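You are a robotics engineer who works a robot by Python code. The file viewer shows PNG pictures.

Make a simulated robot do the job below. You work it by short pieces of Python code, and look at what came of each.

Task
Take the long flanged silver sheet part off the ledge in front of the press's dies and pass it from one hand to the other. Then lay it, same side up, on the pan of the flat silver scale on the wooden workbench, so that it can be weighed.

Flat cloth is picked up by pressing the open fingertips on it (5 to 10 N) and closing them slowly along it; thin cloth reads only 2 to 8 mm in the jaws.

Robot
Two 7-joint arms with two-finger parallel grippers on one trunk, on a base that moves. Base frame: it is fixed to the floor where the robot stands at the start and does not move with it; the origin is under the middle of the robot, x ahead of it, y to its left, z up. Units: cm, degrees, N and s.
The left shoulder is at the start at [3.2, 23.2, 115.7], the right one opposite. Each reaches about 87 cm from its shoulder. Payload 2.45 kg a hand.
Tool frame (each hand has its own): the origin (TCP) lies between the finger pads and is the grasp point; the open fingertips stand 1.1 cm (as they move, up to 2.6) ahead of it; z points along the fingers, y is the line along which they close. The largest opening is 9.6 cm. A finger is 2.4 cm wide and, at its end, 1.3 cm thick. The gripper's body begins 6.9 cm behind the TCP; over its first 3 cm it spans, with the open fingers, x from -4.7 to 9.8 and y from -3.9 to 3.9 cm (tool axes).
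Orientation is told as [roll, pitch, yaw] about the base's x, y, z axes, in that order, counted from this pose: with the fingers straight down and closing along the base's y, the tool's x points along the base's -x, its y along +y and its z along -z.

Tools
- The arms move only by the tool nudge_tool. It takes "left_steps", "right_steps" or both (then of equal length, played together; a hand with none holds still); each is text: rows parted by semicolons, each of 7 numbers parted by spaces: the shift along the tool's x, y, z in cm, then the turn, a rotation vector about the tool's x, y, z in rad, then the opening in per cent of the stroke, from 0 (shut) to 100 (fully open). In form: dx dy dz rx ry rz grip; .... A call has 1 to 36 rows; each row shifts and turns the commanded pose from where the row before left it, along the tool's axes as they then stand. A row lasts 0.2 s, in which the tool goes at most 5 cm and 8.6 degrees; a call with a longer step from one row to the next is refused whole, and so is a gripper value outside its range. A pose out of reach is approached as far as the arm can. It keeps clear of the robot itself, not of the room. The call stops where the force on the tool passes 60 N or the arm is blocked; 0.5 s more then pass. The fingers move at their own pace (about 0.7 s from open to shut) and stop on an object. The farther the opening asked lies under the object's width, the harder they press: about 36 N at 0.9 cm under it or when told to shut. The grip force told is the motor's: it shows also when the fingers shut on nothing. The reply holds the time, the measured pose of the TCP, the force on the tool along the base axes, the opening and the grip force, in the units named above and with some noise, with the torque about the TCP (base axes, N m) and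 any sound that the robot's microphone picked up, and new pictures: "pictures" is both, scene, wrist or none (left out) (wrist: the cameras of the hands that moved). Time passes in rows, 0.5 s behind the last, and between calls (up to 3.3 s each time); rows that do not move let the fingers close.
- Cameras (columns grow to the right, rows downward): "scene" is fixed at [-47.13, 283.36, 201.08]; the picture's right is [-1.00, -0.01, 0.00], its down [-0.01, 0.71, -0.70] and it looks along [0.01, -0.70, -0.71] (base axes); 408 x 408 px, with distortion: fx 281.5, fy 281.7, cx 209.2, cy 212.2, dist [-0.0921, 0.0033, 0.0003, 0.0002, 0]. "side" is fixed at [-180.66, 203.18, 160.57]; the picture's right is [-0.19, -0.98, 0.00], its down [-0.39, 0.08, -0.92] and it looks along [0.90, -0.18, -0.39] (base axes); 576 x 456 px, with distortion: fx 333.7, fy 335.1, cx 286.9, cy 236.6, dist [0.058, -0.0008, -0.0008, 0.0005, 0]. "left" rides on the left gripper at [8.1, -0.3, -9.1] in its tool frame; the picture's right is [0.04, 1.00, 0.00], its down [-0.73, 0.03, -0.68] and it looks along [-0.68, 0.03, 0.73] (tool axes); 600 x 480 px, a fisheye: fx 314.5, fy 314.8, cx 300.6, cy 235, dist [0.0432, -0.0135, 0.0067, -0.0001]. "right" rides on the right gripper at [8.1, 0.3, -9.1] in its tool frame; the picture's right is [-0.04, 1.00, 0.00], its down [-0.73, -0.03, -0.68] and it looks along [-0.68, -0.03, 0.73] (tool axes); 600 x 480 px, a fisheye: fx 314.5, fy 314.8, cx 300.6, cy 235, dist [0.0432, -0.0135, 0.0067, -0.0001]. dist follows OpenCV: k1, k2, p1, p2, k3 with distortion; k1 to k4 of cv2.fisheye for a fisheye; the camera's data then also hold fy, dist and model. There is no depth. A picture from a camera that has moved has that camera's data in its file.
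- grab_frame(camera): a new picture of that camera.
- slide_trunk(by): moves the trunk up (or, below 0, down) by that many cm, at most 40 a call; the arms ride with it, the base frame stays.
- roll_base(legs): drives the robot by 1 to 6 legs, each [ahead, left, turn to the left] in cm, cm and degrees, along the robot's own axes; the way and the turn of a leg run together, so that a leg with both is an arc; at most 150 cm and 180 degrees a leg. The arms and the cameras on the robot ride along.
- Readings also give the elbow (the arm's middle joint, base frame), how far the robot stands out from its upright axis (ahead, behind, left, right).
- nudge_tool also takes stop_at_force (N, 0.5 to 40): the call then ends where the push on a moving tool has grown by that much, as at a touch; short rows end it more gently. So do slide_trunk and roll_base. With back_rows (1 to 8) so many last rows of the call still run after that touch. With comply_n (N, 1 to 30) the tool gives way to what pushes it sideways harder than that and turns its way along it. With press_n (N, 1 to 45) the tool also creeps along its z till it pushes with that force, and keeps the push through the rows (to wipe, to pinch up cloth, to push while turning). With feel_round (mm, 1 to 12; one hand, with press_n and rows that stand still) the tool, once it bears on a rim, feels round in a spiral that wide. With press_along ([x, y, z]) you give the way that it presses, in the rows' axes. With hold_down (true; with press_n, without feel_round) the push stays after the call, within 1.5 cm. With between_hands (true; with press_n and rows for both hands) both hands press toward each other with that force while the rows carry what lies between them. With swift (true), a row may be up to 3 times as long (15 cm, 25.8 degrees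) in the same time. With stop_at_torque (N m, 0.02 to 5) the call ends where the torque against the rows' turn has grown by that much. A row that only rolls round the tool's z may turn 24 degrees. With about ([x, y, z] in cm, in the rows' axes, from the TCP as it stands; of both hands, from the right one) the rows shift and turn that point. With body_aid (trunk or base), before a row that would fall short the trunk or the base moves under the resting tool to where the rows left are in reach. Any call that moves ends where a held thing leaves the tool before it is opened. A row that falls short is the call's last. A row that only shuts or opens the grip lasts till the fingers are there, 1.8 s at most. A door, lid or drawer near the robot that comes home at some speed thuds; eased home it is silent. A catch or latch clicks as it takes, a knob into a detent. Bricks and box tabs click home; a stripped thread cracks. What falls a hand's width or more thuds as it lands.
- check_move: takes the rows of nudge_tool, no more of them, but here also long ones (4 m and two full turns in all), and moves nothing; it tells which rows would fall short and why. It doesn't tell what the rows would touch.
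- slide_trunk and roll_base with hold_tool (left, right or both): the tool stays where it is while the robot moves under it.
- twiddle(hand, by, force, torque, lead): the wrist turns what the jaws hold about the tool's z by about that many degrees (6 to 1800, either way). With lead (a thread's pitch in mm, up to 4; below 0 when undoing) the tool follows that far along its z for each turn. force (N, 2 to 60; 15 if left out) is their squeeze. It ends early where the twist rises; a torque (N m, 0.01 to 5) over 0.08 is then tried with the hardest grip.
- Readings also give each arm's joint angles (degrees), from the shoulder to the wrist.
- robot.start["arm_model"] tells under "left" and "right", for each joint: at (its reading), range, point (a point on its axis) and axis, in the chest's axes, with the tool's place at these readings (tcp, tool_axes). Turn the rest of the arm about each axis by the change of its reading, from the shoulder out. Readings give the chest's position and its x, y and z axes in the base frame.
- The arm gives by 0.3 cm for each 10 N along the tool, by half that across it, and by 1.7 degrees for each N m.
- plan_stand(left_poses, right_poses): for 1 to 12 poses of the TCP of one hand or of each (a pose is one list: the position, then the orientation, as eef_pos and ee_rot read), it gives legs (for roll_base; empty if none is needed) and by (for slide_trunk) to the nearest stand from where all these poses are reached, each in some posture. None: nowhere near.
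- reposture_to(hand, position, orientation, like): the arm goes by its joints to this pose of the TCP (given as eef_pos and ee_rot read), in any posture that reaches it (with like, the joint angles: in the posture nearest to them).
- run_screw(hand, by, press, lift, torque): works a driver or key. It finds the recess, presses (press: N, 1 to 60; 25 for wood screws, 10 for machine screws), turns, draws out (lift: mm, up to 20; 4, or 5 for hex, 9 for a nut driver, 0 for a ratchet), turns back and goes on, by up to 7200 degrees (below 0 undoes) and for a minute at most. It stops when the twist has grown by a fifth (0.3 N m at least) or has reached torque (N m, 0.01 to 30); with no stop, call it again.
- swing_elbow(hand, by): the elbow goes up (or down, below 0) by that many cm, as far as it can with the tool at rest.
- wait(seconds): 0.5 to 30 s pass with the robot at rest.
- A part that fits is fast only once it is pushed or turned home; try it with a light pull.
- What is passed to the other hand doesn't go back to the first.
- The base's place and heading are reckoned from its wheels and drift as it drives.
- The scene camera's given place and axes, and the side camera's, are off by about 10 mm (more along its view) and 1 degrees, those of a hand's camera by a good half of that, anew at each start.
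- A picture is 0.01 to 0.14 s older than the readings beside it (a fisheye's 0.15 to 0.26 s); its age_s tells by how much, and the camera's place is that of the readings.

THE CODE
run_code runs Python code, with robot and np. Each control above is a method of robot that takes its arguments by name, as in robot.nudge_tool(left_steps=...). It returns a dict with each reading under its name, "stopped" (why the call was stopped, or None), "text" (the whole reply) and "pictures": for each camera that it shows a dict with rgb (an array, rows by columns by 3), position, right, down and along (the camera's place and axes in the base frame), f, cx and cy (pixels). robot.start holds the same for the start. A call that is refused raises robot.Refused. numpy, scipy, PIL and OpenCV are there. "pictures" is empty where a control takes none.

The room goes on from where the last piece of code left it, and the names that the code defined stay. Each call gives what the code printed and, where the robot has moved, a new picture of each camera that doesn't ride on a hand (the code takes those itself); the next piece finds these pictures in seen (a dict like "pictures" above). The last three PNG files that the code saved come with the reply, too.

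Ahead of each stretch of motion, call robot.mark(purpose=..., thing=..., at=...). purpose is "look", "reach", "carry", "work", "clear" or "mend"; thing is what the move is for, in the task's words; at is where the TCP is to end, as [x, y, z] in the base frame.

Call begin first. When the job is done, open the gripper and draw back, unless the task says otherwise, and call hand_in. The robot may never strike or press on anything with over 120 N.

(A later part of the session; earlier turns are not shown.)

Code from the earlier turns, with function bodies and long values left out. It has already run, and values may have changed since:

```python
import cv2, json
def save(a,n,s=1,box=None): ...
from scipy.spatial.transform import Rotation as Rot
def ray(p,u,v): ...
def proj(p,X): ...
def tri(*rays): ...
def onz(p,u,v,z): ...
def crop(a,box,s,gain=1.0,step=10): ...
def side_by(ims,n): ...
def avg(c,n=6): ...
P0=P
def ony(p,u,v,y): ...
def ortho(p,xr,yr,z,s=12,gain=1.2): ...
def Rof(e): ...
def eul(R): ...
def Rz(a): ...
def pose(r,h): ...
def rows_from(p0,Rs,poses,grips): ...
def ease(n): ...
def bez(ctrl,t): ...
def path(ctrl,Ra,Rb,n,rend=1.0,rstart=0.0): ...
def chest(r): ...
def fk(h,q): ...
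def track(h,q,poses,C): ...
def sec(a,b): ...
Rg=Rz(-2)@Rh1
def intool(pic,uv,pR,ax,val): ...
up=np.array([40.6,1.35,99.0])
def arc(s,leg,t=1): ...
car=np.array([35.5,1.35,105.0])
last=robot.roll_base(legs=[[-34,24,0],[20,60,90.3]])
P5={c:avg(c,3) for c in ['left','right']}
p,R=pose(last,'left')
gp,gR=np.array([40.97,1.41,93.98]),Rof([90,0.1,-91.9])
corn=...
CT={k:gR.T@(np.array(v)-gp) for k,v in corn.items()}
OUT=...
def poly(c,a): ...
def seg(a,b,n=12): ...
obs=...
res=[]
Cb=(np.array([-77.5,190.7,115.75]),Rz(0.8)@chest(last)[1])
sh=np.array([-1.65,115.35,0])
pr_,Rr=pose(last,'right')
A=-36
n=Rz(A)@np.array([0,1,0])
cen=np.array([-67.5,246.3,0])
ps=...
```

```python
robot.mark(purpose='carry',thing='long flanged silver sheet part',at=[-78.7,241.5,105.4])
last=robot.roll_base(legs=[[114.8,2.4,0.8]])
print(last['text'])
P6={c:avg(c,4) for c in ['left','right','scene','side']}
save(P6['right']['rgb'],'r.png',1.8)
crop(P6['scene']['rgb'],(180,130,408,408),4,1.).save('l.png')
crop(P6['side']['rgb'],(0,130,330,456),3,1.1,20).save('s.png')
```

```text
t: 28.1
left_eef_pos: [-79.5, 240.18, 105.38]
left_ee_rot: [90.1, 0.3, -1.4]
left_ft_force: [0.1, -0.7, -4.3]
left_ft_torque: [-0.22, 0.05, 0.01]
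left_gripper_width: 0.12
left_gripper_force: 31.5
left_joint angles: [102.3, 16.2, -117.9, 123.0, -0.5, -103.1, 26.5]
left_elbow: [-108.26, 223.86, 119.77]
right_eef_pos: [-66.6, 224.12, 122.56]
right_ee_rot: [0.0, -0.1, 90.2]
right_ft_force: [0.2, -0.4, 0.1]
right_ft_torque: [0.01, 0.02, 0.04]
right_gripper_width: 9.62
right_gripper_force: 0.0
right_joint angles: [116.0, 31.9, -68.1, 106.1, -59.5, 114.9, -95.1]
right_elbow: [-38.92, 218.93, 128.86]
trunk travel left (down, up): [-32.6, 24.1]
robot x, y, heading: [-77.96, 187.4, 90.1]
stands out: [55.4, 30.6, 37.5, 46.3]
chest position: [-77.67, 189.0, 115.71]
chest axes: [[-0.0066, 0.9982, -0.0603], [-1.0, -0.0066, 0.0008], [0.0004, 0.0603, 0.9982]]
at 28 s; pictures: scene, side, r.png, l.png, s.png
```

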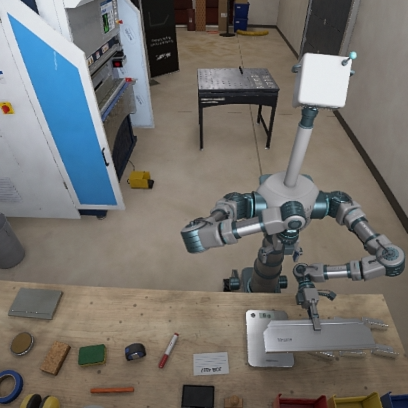

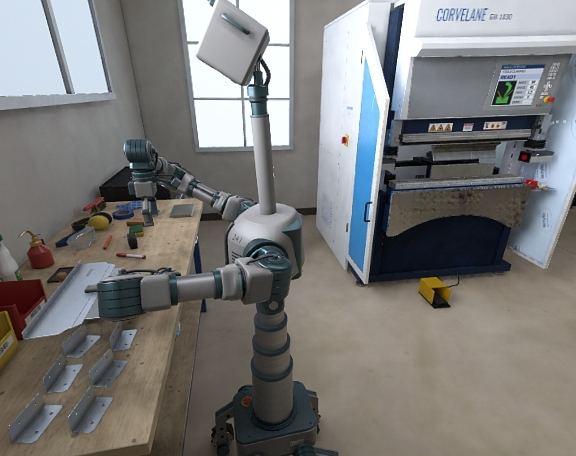

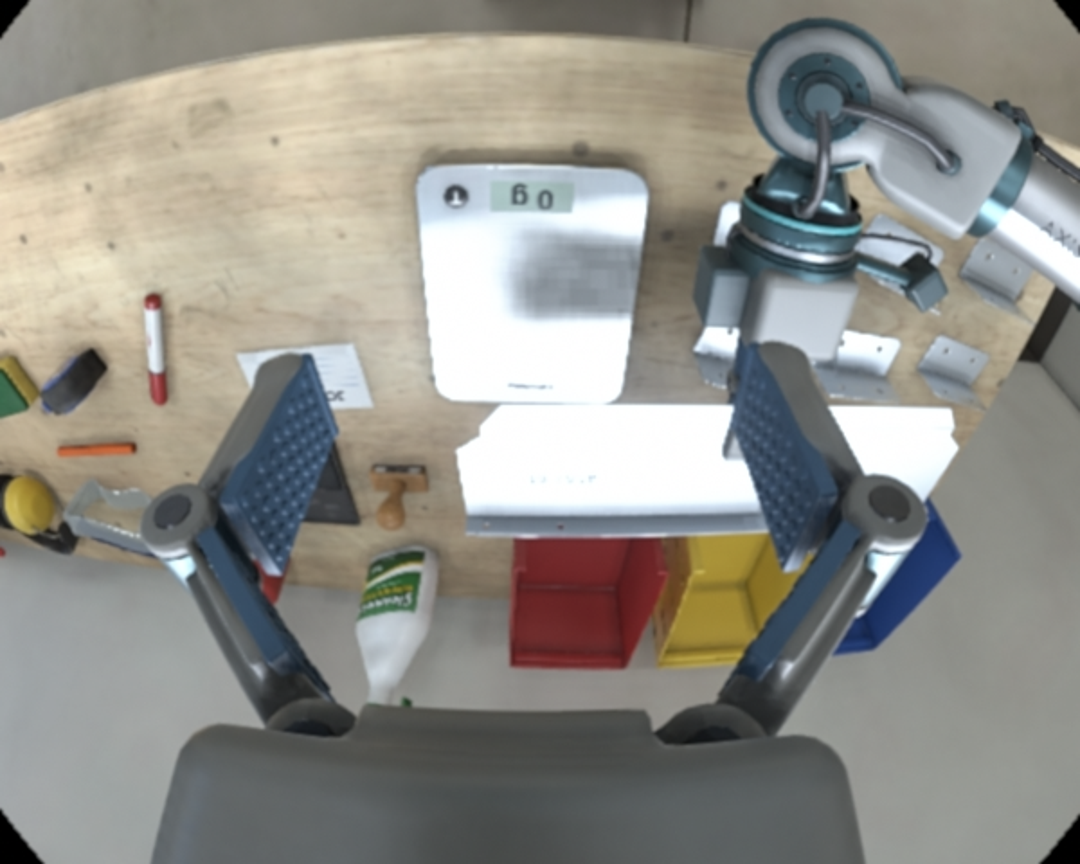

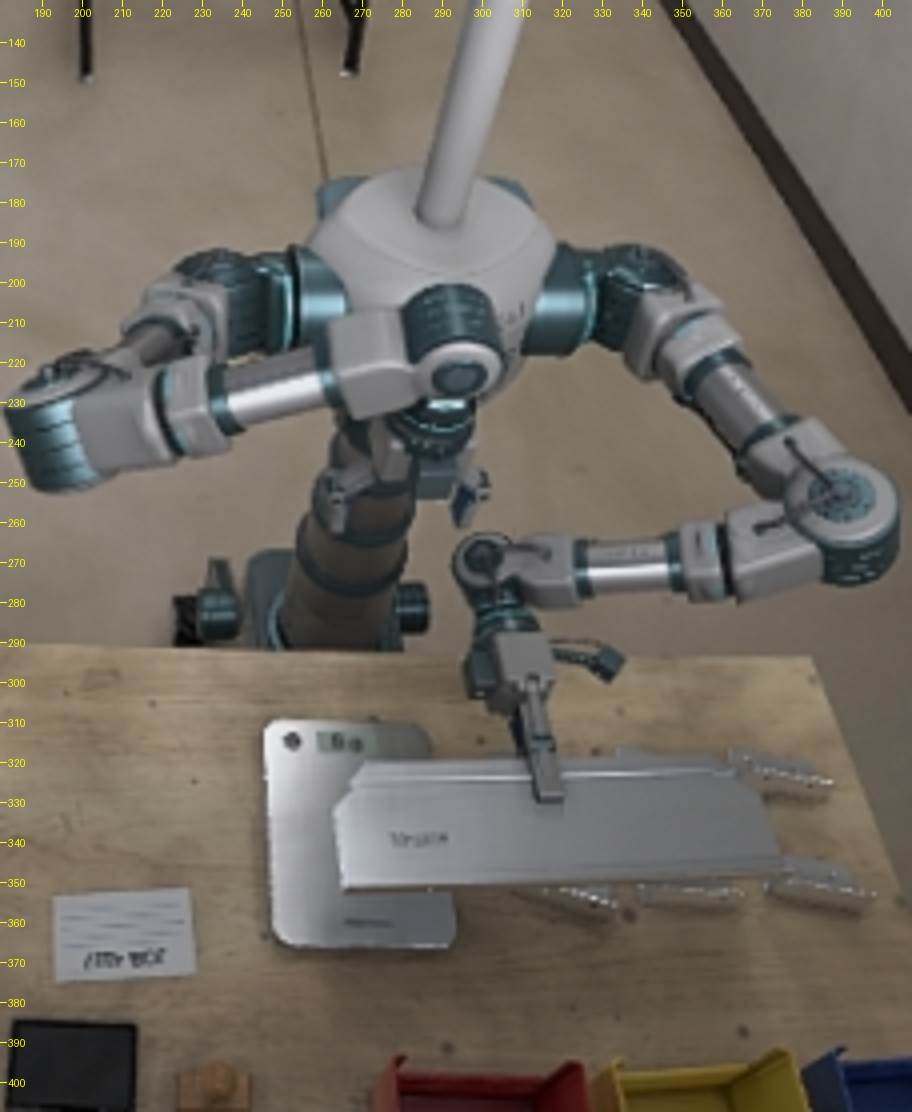

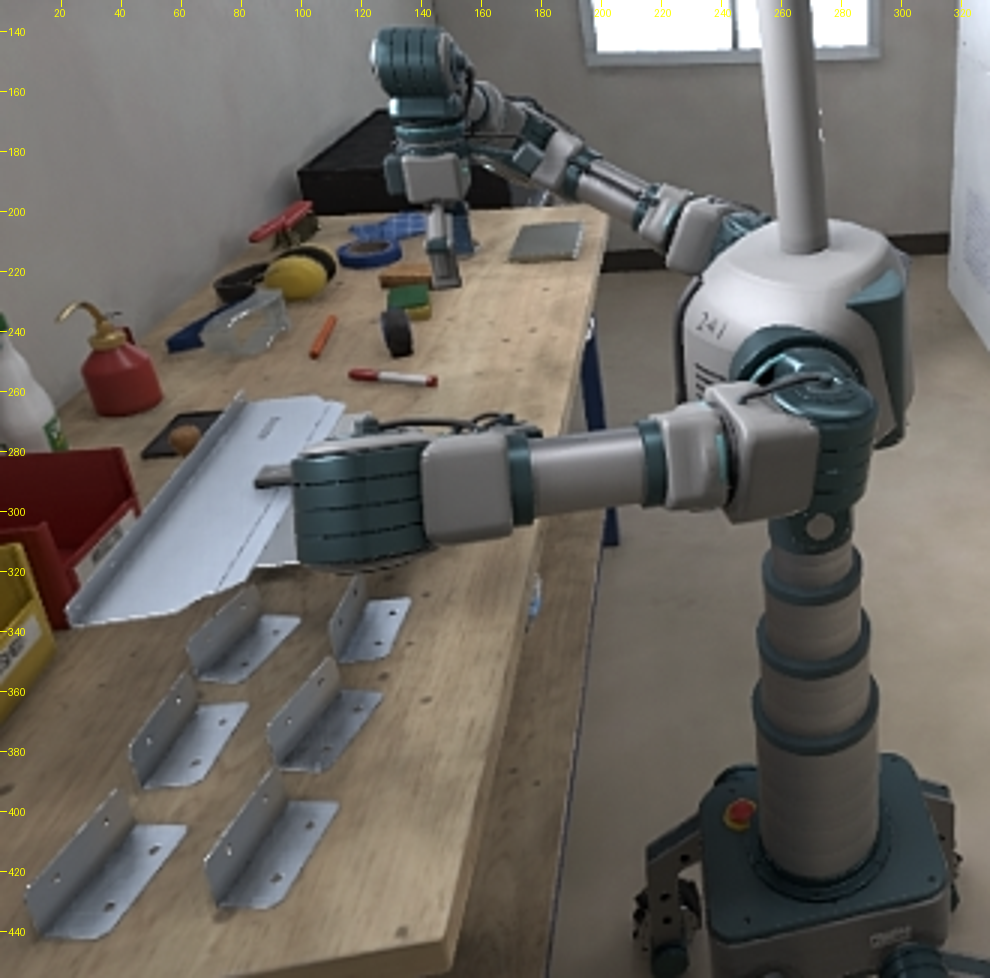

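```python
ortho(P6['right'],(-105,-45),(220,275),92,16,1.0).save('r.png')
side_by([crop(P6['scene']['rgb'],(255,310,285,360),14,1.),crop(P6['scene']['rgb'],(300,300,385,360),10,1.)],'l.png')
side_by([crop(P6['side']['rgb'],(15,250,125,345),7,1.1),crop(P6['right']['rgb'],(245,215,320,305),6,.9)],'s.png')
p,R=pose(last,'left')
for k,v in CT.items():
    X=p+R@v;print(k,X.round(1),proj(P6['scene'],X).round(1),proj(P6['side'],X).round(1),proj(P6['right'],X).round(1))
```

```text
Rnear [-63.9 238.7 105.3] [[257.2 312. ]] [[126.2 260. ]] [[278.  223.9]]
Rnotch [-60.6 242.6 105.3] [[249.  322.5]] [[116.8 256.9]] [[253.6 249.2]]
Rroot [-60.4 249.7 105.4] [[250.  342.9]] [[ 95.1 258.4]] [[259.2 285.8]]
Rtop [-60.4 249.8 107.1] [[250.6 341.4]] [[ 93.7 254.1]] [[258.2 296.3]]
Ltop [-98.6 250.5 107.2] [[363.8 340.9]] [[ 39.4 320.1]] [[515. 286.]]
Lroot [-98.6 250.4 105.5] [[361.7 342.4]] [[ 41.8 325.6]] [[510.9 277.2]]
Lnotch [-98.7 243.4 105.5] [[355.7 323. ]] [[ 73. 322.]] [[530.5 245. ]]
Lnear [-95.7 239.4 105.5] [[344.3 312.6]] [[ 94.4 313.1]] [[526.  223.7]]
at 28 s; pictures: r.png, l.png, s.png
```

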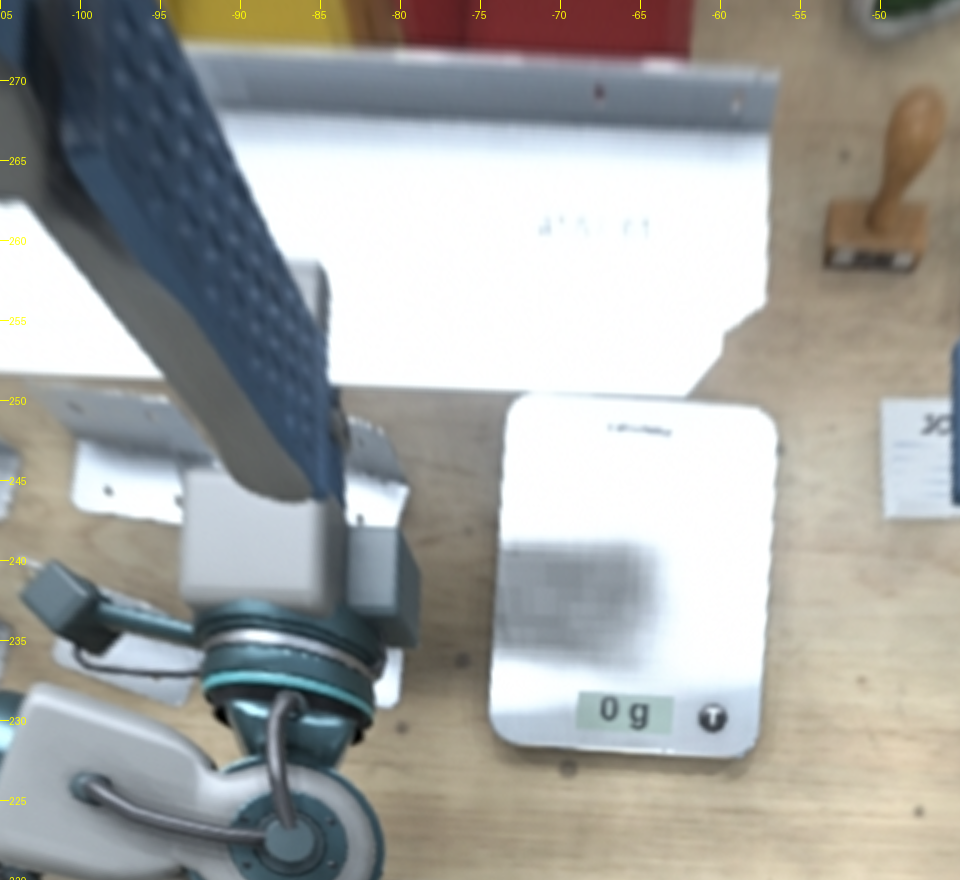

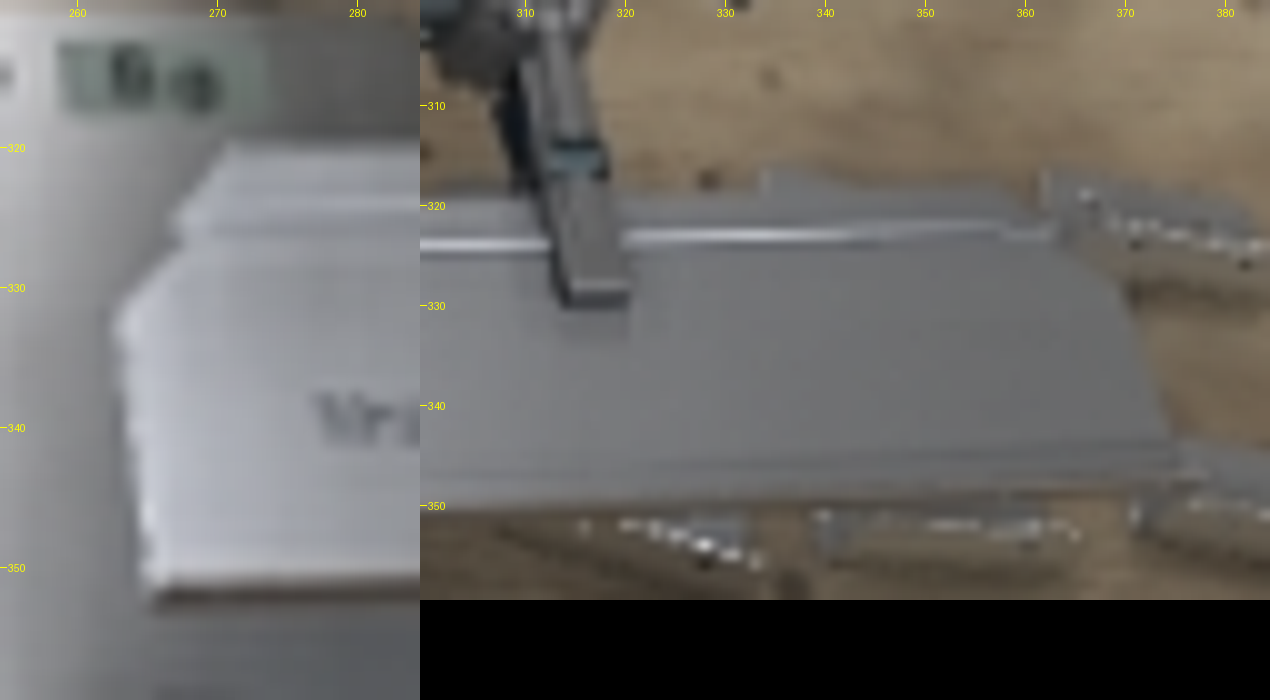

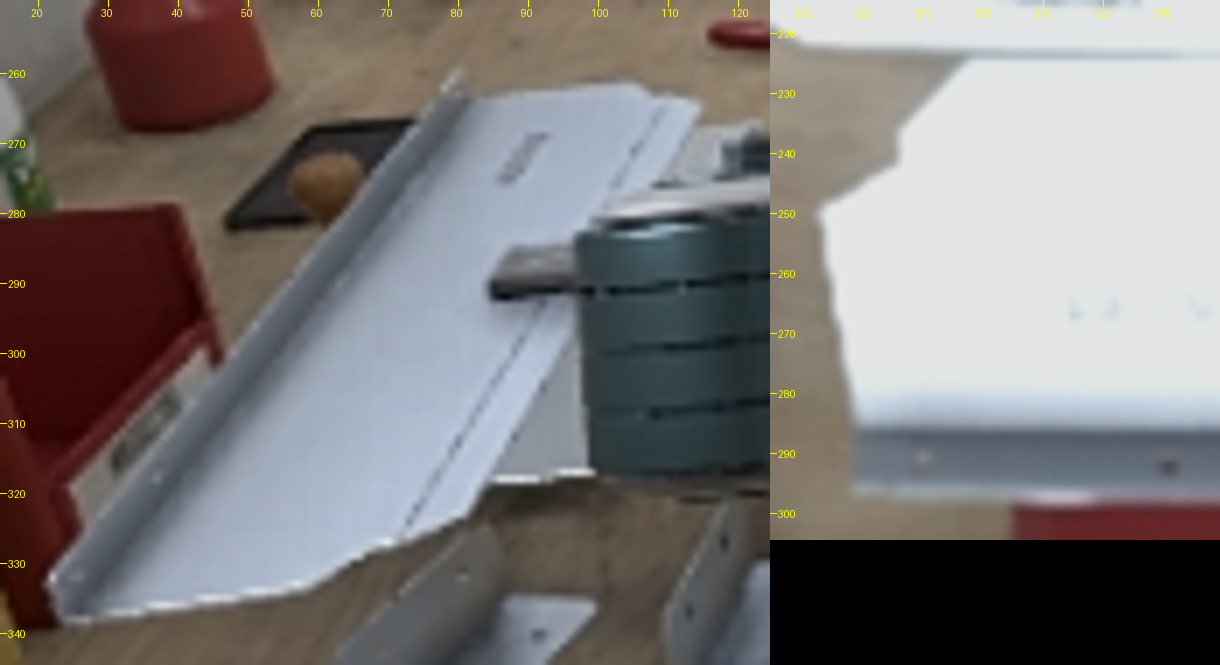

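```python
crop(P6['right']['rgb'],(215,70,425,240),5,.9).save('r.png')
side_by([crop(P6['right']['rgb'],(195,240,330,385),5,1.),crop(P6['right']['rgb'],(480,170,560,290),6,.9)],'l.png')
side_by([crop(P6['scene']['rgb'],(235,295,310,408),7,1.1),crop(P6['side']['rgb'],(0,320,90,400),7,1.2)],'s.png')
```

```text
at 28 s; pictures: r.png, l.png, s.png
```

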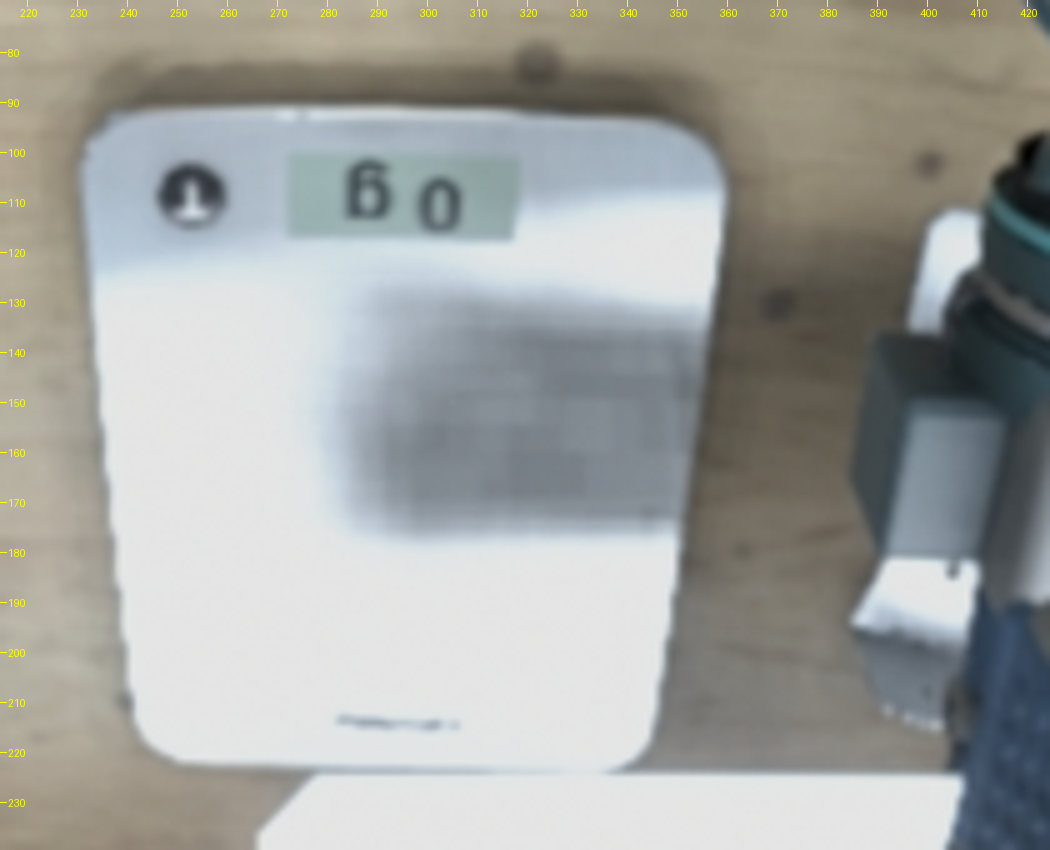

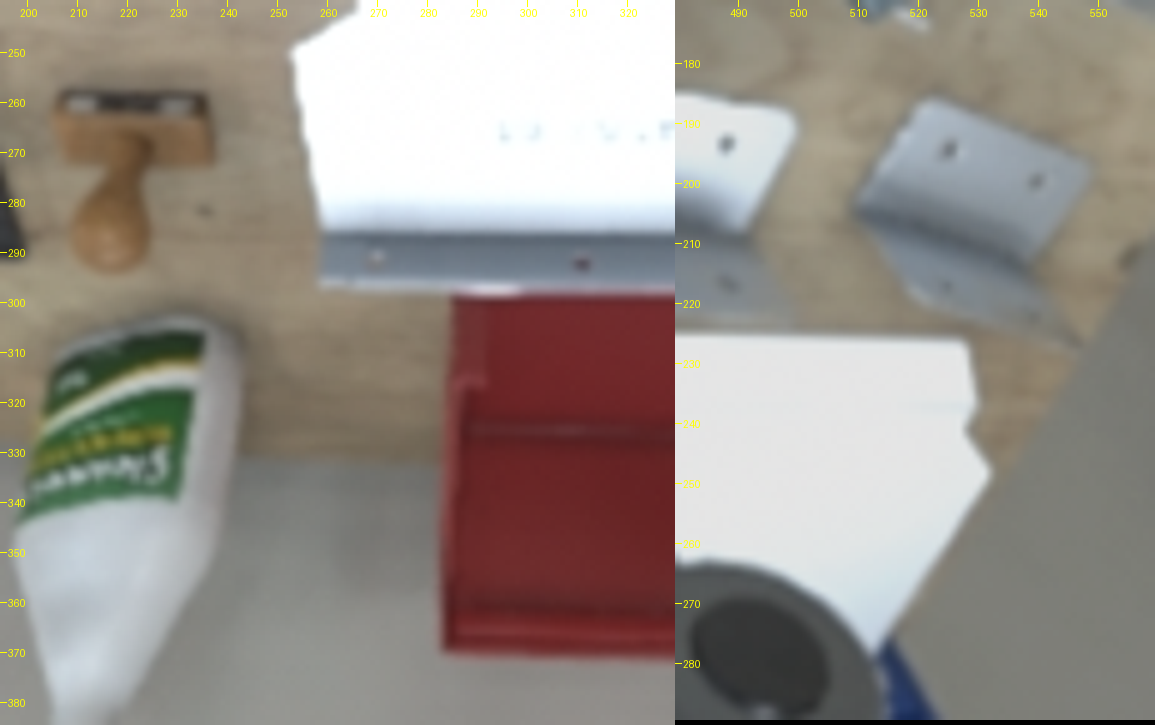

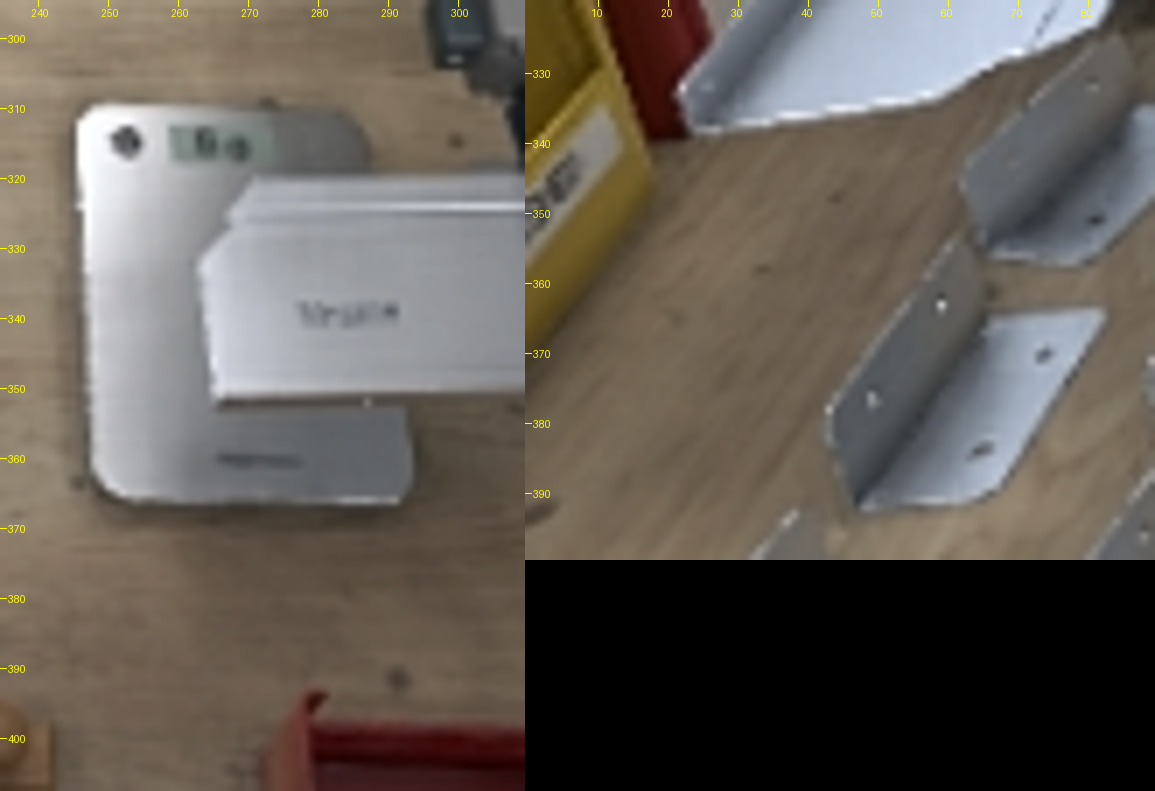

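```python
from scipy.optimize import least_squares
def moved(pic,t,w,pre=None):
    q=dict(pic);M=np.array([pic['right'],pic['down'],pic['along']],float).T;pos=np.array(pic['position'],float)
    if pre is not None:
        c=np.array([-78,187.,0]);pos=Rz(pre[2])@(pos-c)+c+[pre[0],pre[1],0];M=Rz(pre[2])@M
    pos=pos+M@t;M=M@Rot.from_rotvec(np.radians(w)).as_matrix()
    q['position']=pos;q['right'],q['down'],q['along']=M.T;return q
# part frame: X along the length (to the robot's right at the start), Y toward the flange, Z up, origin centre of the underside
def shape(s):
    L,W,H,a,b,c=s
    return {'Rnear':[L-a,-W,.15],'Lnear':[-L+a,-W,.15],'Rnotch':[L,-W+b,.1],'Lnotch':[-L,-W+b,.1],'Rtop':[L,W,H],'Ltop':[-L,W,H],'Rroot':[L,W-.1,.1],'Lroot':[-L,W-.1,.05],'Rhole':[L-c,W,H*.55],'Lhole':[-L+c,W,H*.55]}
po={'right':{'Rnear':(277.5,224.3),'Rnotch':(252.5,249.3),'Rroot':(258.7,285.7),'Rtop':(258.3,297),'Rhole':(269.8,291),'Lnear':(528,226.3),'Lnotch':(532,248.3)},
'scene':{'Rnear':(270.7,319.7),'Rnotch':(262.7,331.7),'Rtop':(265,350.7),'Ltop':(378,347),'Lnotch':(370,328.5),'Lnear':(357,318)},
'side':{'Rnear':(114.3,264.2),'Rnotch':(105.7,261.5),'Rroot':(81,263.9),'Rtop':(80.3,259.7),'Ltop':(21.7,332.3),'Lroot':(23.5,338.3),'Lnotch':(59.5,333.7),'Lnear':(81.7,323)}}
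bo={'button':{'right':(252.7,108.7),'scene':(252.3,314.8),'side':(149.5,289.3)},'disp':{'right':(295,108.8),'scene':(265.8,315.4),'side':(146,298)},'logo':{'right':(294.3,214),'scene':(271.5,360.4),'side':(92,303.5)},
'knot4':{'right':(322,82.3),'scene':(273,309),'side':(155,306.5)},'k5':{'right':(400.3,102),'scene':(299.7,314.5),'side':(141.5,327.7)},'k6':{'right':(370,130.3),'scene':(292.5,325.3),'side':(129,322)},
'k7':{'right':(235.5,281.7)},'knot3':{'scene':(291.3,391.5),'side':(51,323.3)},'knot':{'scene':(334.3,307.3),'side':(141.5,362.7)},'knot2':{'scene':(382.5,299.5),'side':(133.3,440)},
'stamp':{'right':(216.5,286.5),'scene':(234,398),'side':(61.5,276)},'bintop':{'right':(288,315.5),'scene':(279.5,393.5),'side':(40,279)},
'br2top+':{'right':(391,211.5),'scene':(308.5,349),'side':(83,324.7)},'br2top-':{'scene':(333.5,356),'side':(62.5,344.5)},'br1top+':{'scene':(303,324.5),'side':(119,319.5)},
'marker':{'right':(85,164),'scene':(177.5,334),'side':(145,256.5)}}
del bo['k7']
bk=list(bo);pL,RL=pose(last,'left')
Mp=np.array([[-1,0,0],[0,0,1],[0,1,0]],float).T  # part axes in the left tool frame
def unpack(x):
    cams={'right':moved(P6['right'],x[0:3],x[3:6]),'scene':moved(P6['scene'],x[6:9],x[9:12],x[18:21]),'side':moved(P6['side'],x[12:15],x[15:18],x[18:21])}
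    Rp=RL@Mp@Rot.from_rotvec(np.radians(x[24:27])).as_matrix();pp_=pL+RL@x[21:24]
    return cams,pp_,Rp,shape(x[27:33]),x[33:].reshape(-1,3)
x0=np.r_[np.zeros(18),4,-3,-1,0.2,-.25,4.4,-3,0,1.8,19.1,5.55,1.7,3.2,4,1.4,np.concatenate([tri(ray(P6['scene'],*bo[k]['scene']),ray(P6['side'],*bo[k]['side']))[0]+[4,-3,0] for k in bk])]
sg=np.r_[[.4]*3,[.5]*3,[1,1,1.5],[.8]*3,[1,1,1.5],[.8]*3,5,5,3,.4,.1,.3,1.0,.5,.7,.15,.1,.15,.2,.2,.2]
def resid(x):
    cams,pp_,Rp,S,B_=unpack(x);r=[(x[:33]-x0[:33])/sg]
    for c in po:
        for k,uv in po[c].items(): r.append((proj(cams[c],pp_+Rp@S[k])[0]-uv)/.6)
    for k,X in zip(bk,B_):
        for c,uv in bo[k].items(): r.append((proj(cams[c],X)[0]-uv)/(.6 if k not in('stamp','marker','bintop','br2top+') else 1.5))
    zs=[X[2] for k,X in zip(bk,B_) if k.startswith('k')];r.append((np.array(zs)-np.mean(zs))/.1)
    return np.concatenate(r)
sol=least_squares(resid,x0,loss='soft_l1');x=sol.x
cams,pp_,Rp,S,B_=unpack(x)
print(np.abs(sol.fun).max(),sol.cost);print(x[:21].round(2));print('part in tool',x[21:27].round(2),'shape',x[27:33].round(2))
for k,X in zip(bk,B_):print(k,X.round(2))
print(pp_.round(2),Rot.from_matrix(Rp).as_euler('xyz',degrees=True).round(1))
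zs=np.mean([X[2] for k,X in zip(bk,B_) if k in('button','disp','logo')]);zb=np.mean([X[2] for k,X in zip(bk,B_) if k.startswith('k')])
print('zs',zs,'zb',zb)
print('scale',[onz(cams['scene'],*uv,zs).round(1) for uv in [(245,309),(287,310),(294.5,366.5),(247.5,366)]])
print('bin foot',[onz(cams['side'],*uv,zb).round(1) for uv in [(49,310),(23,338.5),(18,344),(0,366)]])
sc0=dict(cams['scene']);sc0['rgb']=P0['scene']['rgb']
ortho(sc0,(-100,-40),(215,268),zs,16).save('l.png')
```

```text
2.1899967803802265 19.602674235379673
[-0.02 -0.09  0.3   0.16 -0.01 -0.7   0.03 -0.05 -0.05  0.05  0.32 -0.13 -0.03 -0.47 -0.41 -0.69 -0.07 -0.08  3.67 -2.7  -1.46]
part in tool [ 0.22 -0.24  4.34 -0.81 -0.06  0.31] shape [19.09  5.61  1.79  3.18  4.01  1.52]
button [-60.2  230.24  91.67]
disp [-65.73 230.56  91.52]
logo [-65.02 248.19  91.62]
knot4 [-69.34 227.41  89.87]
k5 [-80.21 229.96  89.81]
k6 [-76.27 234.43  89.82]
knot3 [-70.95 258.69  89.82]
knot [-96.17 227.38  89.82]
knot2 [-119.57  225.03   89.82]
stamp [-50.1  261.28  96.16]
bintop [-63.64 261.41 102.37]
br2top+ [-80.01 245.85  94.08]
br2top- [-88.03 248.62  93.79]
br1top+ [-79.4  236.05  93.58]
marker [-29.81 236.83  90.54]
[-79.61 244.53 105.15] [-0.7  0.2 -1.1]
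zs 91.60511407104794 zb 89.82737023999891
scale [array([-57.4, 227.7,  91.6]), array([-74.8, 228.6,  91.6]), array([-73.3, 250.8,  91.6]), array([-56.1, 250. ,  91.6])]
bin foot [array([-62.8, 262.2,  89.8]), array([-77. , 263.7,  89.8]), array([-79.4, 264. ,  89.8]), array([-88. , 264.3,  89.8])]
at 28 s; pictures: l.png
```

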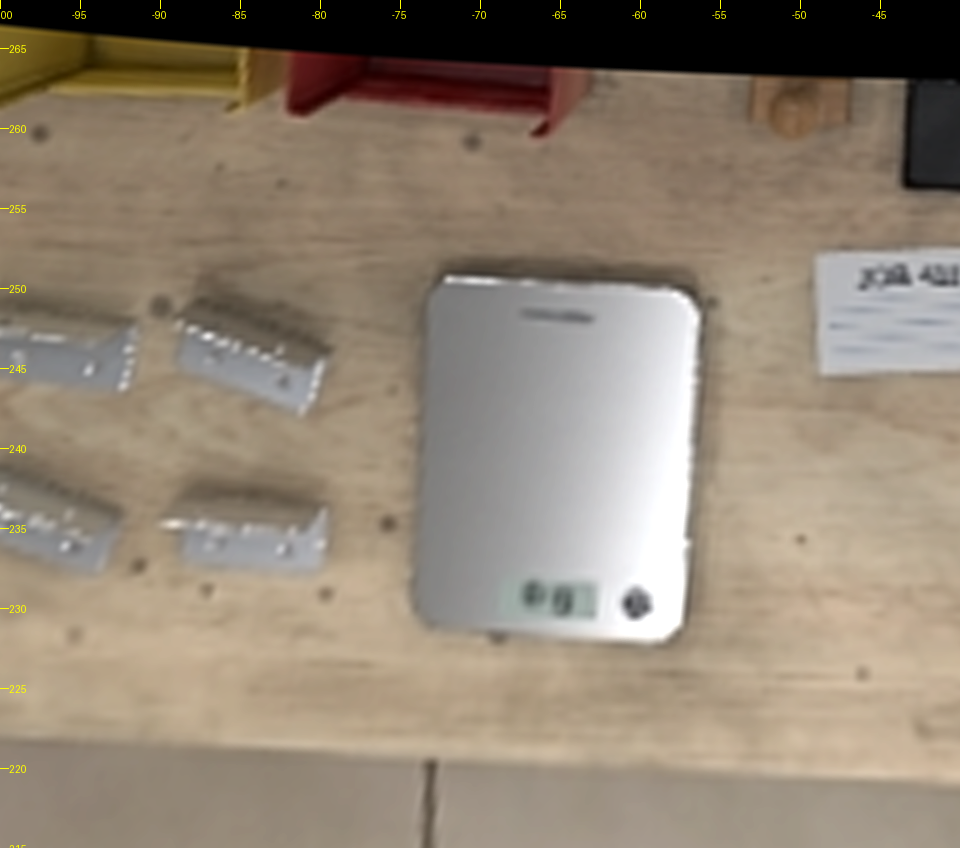

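```python
obs={'br':np.vstack([seg((-79.6,246),(-88.3,249)),seg((-79.4,236),(-80,232)),seg((-79.6,246),(-81,242)),[[-91.5,248]]]),'bin':np.vstack([seg((-63,261.5),(-78,262.9),30),seg((-79.4,263.2),(-93,263.6),30)]),
'disp':seg((-68.7,231.9),(-62.7,231.7)),'btn':np.array([[-59.6,231]])}
res=[]
for a in range(-50,-25,2):
  for cx in np.arange(-66,-61,.25):
    for cy in np.arange(240,246,.25):
        pl_=poly((cx,cy),a);d={k:min(-cv2.pointPolygonTest(pl_,(float(x_),float(y_)),True) for x_,y_ in v) for k,v in obs.items()}
        m=min(-56.5-cx,250.3-cy)
        res.append((round(min(d['br'],d['bin'],d['disp']+1,d['btn']+1.8,m-4.3),2),a,float(cx),float(cy),float(m),{k:round(v,1) for k,v in d.items()}))
res.sort(key=lambda r:-r[0])
for r in res[:6]:print(r)
A=-40;cen=np.array([-63.6,243.0,104.0]);n=Rz(A)@np.array([0,1.,0])
tP=x[21:24].copy()
RA=Rz(A)@Mp.T; pA=cen-RA@tP
RB=Rof([0,0,A]);fl=cen+5.55*n
print('A',pA,eul(RA),'B',fl)
pR,RR=pose(last,'right')
preB=np.array([fl[0],fl[1],cen[2]+2.75+4.5])
N=27
psB=path([pR,[pR[0]+1,240,123],preB+[0,0,7],preB],RR,RB,N,rend=.95)
psA=path([pL,pA],RL,RA,18)+[(pA,RA)]*(N-18)
ls=rows_from(pL,RL,psA,0);rs=rows_from(pR,RR,psB,np.interp(np.arange(N),[6,20],[100,30]))
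print(robot.check_move(left_steps=ls,right_steps=rs)['text'])
print(max(np.degrees(np.linalg.norm(Rot.from_matrix(a[1].T@b[1]).as_rotvec())) for a,b in zip(psB[:-1],psB[1:])))
C=chest(last)
oB=track('right',last['right_joint angles'],psB+[(fl*[1,1,0]+[0,0,z],RB) for z in (107,102,98,94.4)],C);oA=track('left',last['left_joint angles'],psA,C)
for i in (6,13,20,26): print('A',oA[i][0].round(0),oA[i][2].round(0),oA[i][3].round(0),'B',psB[i][0].round(0),oB[i][0].round(0),oB[i][2].round(0))
print(oB[-1])
```

```text
(np.float64(2.7), -40, -63.5, 243.25, 7.0, {'br': 2.7, 'bin': 2.8, 'disp': 2.8, 'btn': 1.4})
(2.61, -42, -63.5, 243.0, 7.0, {'br': 3.0, 'bin': 2.6, 'disp': 2.4, 'btn': 0.8})
(2.58, -40, -63.75, 243.25, 7.050000000000011, {'br': 2.6, 'bin': 2.8, 'disp': 2.7, 'btn': 1.2})
(2.55, -40, -63.5, 243.0, 7.0, {'br': 2.6, 'bin': 3.0, 'disp': 2.6, 'btn': 1.2})
(np.float64(2.5), -40, -64.0, 243.5, 6.800000000000011, {'br': 2.6, 'bin': 2.6, 'disp': 2.7, 'btn': 1.2})
(np.float64(2.5), -40, -63.75, 243.5, 6.800000000000011, {'br': 2.8, 'bin': 2.6, 'disp': 2.9, 'btn': 1.4})
A [-66.22536906 239.53643286 104.2404326 ] [ 90.   0. -40.] B [-60.03252877 247.25154666 104.        ]
every row is in reach
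8.621228965324638
A [  93.   20. -109.  122.  -11.  -89.   16.] [-110.  223.  114.] [-80. 220. 105.] B [-66. 231. 122.] [129.  31. -91.  93. -58. 105. -94.] [-39. 216. 133.]
A [  86.   22. -102.  116.  -19.  -61.   12.] [-111.  223.  111.] [-80. 223. 104.] B [-63. 242. 119.] [ 127.   24. -106.   70.  -61.  100.  -64.] [-43. 218. 133.]
A [ 80.  22. -97. 114. -20. -53.   7.] [-111.  222.  108.] [-79. 224. 104.] B [-60. 247. 114.] [ 121.   23. -110.   63.  -64.   95.  -22.] [-44. 220. 130.]
A [ 77.  22. -93. 114. -19. -52.   3.] [-111.  222.  106.] [-79. 224. 104.] B [-60. 247. 111.] [ 118.   24. -108.   64.  -67.   94.  -12.] [-43. 221. 129.]
(array([ 103.32176971,   27.77196161, -109.01212347,   72.54650274,  -77.07244177,   79.34533604,   -7.55485348]), np.float64(1.7763568394002505e-14), array([-41.10959021, 222.17649115, 120.2497391 ]), array([-60.01766767, 247.25456619, 115.06086141]))
at 28 s; pictures: scene, side
```

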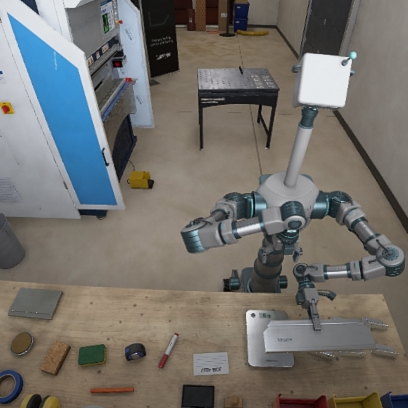

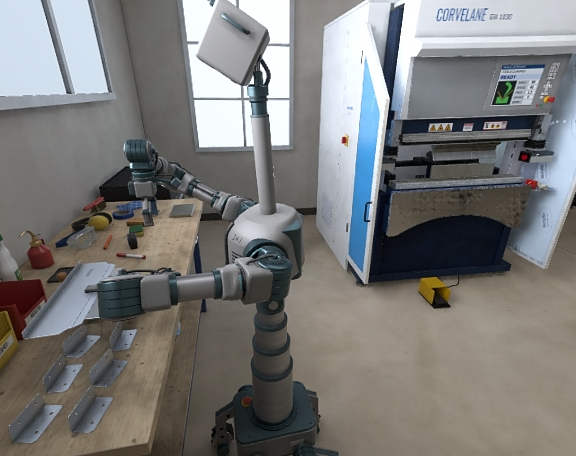

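```python
N=28
psB=path([pR,[pR[0]+1,240,123],preB+[0,0,7],preB],RR,RB,N,rend=.97)
psA=path([pL,pA],RL,RA,18)+[(pA,RA)]*(N-18)
ls=rows_from(pL,RL,psA,0);rs=rows_from(pR,RR,psB,np.interp(np.arange(N),[6,20],[100,30]))
robot.mark(purpose='reach',thing='long flanged silver sheet part',at=preB.round(1).tolist())
last=robot.nudge_tool(left_steps=ls,right_steps=rs)
print(last['text'])
P7={c:avg(c,4) for c in ['left','right','scene','side']}
save(P7['right']['rgb'],'r.png',1.8);save(P7['left']['rgb'],'l.png',1.8)
crop(P7['scene']['rgb'],(190,250,380,408),5,1.).save('s.png')
```

```text
t: 34.9
left_eef_pos: [-66.22, 239.62, 104.26]
left_ee_rot: [90.1, 0.0, -40.0]
left_ft_force: [0.7, 0.2, -4.5]
left_ft_torque: [-0.15, 0.11, -0.01]
left_gripper_width: 0.12
left_gripper_force: 31.5
left_joint angles: [102.8, 14.1, -121.4, 114.4, -20.8, -63.1, 34.4]
left_elbow: [-106.72, 224.11, 120.39]
right_eef_pos: [-60.27, 247.11, 111.33]
right_ee_rot: [-0.3, -0.1, -39.7]
right_ft_force: [0.2, 1.0, 0.4]
right_ft_torque: [-0.02, -0.03, 0.0]
right_gripper_width: 2.85
right_gripper_force: 0.1
right_joint angles: [120.8, 24.4, -112.7, 66.8, -62.8, 91.0, -12.4]
right_elbow: [-43.12, 220.08, 130.22]
left joints allow a turn about the tool's z of: [240.0, -280.0]
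right joints allow a turn about the tool's z of: [190.0, -160.0]
trunk travel left (down, up): [-32.6, 24.1]
robot x, y, heading: [-77.96, 187.37, 90.1]
stands out: [67.8, 30.6, 36.0, 43.1]
chest position: [-77.52, 189.13, 116.31]
chest axes: [[-0.0067, 0.9983, -0.0577], [-1.0, -0.0066, 0.0011], [0.0007, 0.0577, 0.9983]]
at 35 s; pictures: scene, side, r.png, l.png, s.png
```

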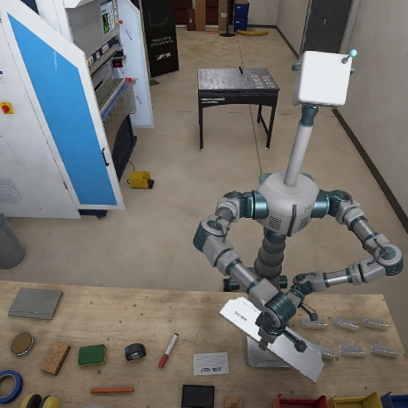

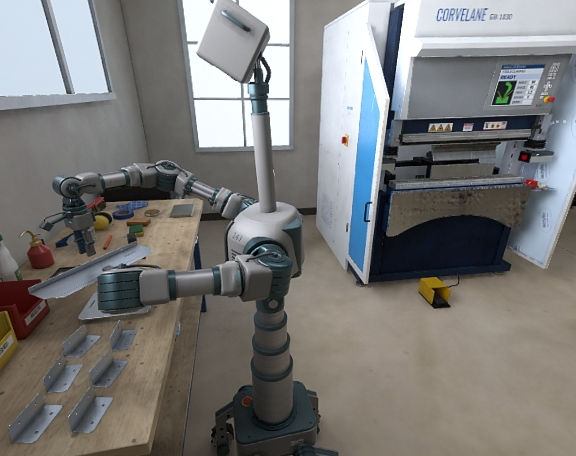

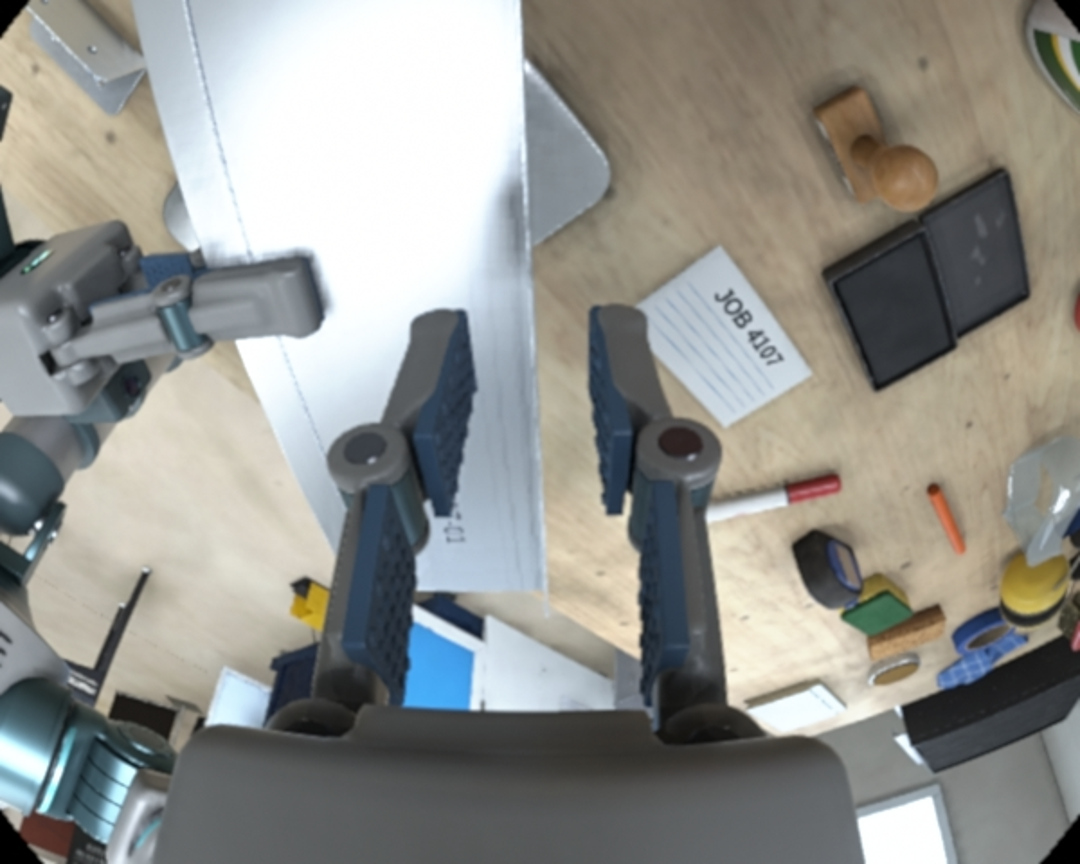

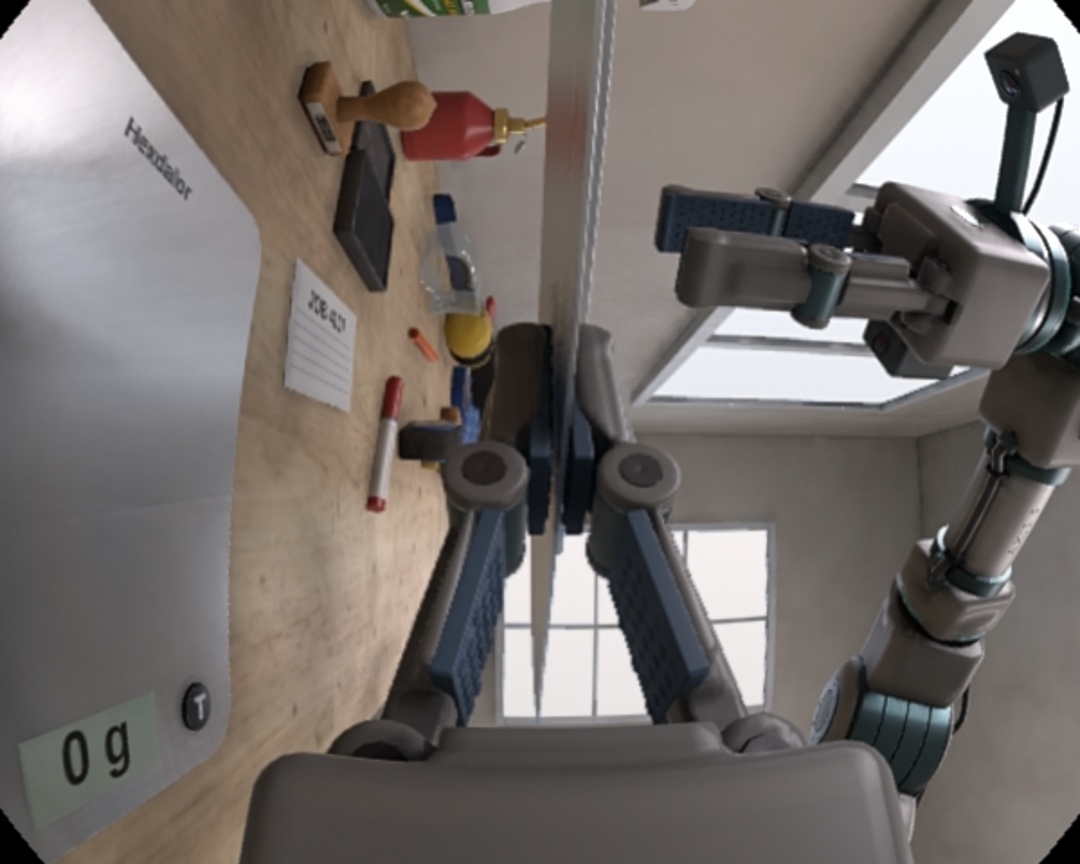

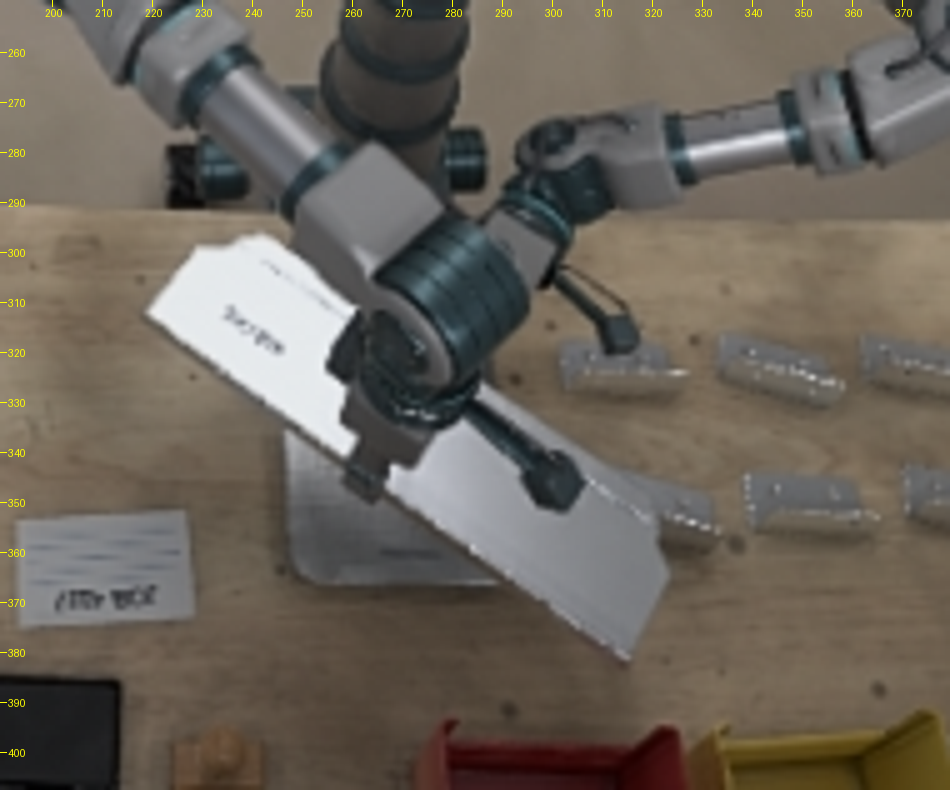

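```python
side_by([crop(P7['right']['rgb'],(225,160,365,350),5,1.),crop(P7['right']['rgb'],(270,0,320,130),7,.85)],'r.png')
crop(P7['left']['rgb'],(290,60,450,200),7,1.3).save('l.png')
pB,RBm=pose(last,'right');pAm,RAm=pose(last,'left')
rc=moved(P7['right'],x[0:3],x[3:6])
Rp=RAm@Mp@Rot.from_rotvec(np.radians(x[24:27])).as_matrix();pp_=pAm+RAm@tP
for t in (-8,-4,0,5,12,19.1):
    print(t,proj(rc,pp_+Rp@[t,5.61,1.79]).round(1),proj(rc,pp_+Rp@[t,5.5,0.1]).round(1),proj(P7['left'],pp_+Rp@[t,5.61,1.79]).round(1),proj(P7['left'],pp_+Rp@[t,5.5,0]).round(1))
for sx in (1.1,-1.1):
  for sy in (1.425,-1.425): print(sx,sy,proj(rc,pB+RBm@[sx,sy,2.4]).round(1),proj(P7['left'],pB+RBm@[sx,sy,2.4]).round(1))
```

```text
-8 [[307.3  -1.8]] [[304.2  -2.1]] [[335.1  -4.4]] [[301.9  -6.4]]
-4 [[309.3  87.7]] [[306.3  78.5]] [[329.9  63.7]] [[299.1  62.6]]
0 [[310.5 163.2]] [[307.8 148.4]] [[324.8 125.1]] [[296.7 124.7]]
5 [[311.4 234.6]] [[309.1 217.1]] [[319.1 188.9]] [[294.5 189.1]]
12 [[311.9 300.9]] [[310.1 283.9]] [[312.8 255.2]] [[292.4 255.7]]
19.1 [[312.1 343.4]] [[310.6 328.3]] [[308.2 301.8]] [[291.  302.5]]
1.1 1.425 [[335.3 177.8]] [[372.7 107.2]]
1.1 -1.425 [[266.7 179.3]] [[382.4 124. ]]
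-1.1 1.425 [[333.5 218.6]] [[367.9 136.8]]
-1.1 -1.425 [[271.4 219.7]] [[376.3 156.5]]
at 35 s; pictures: r.png, l.png
```

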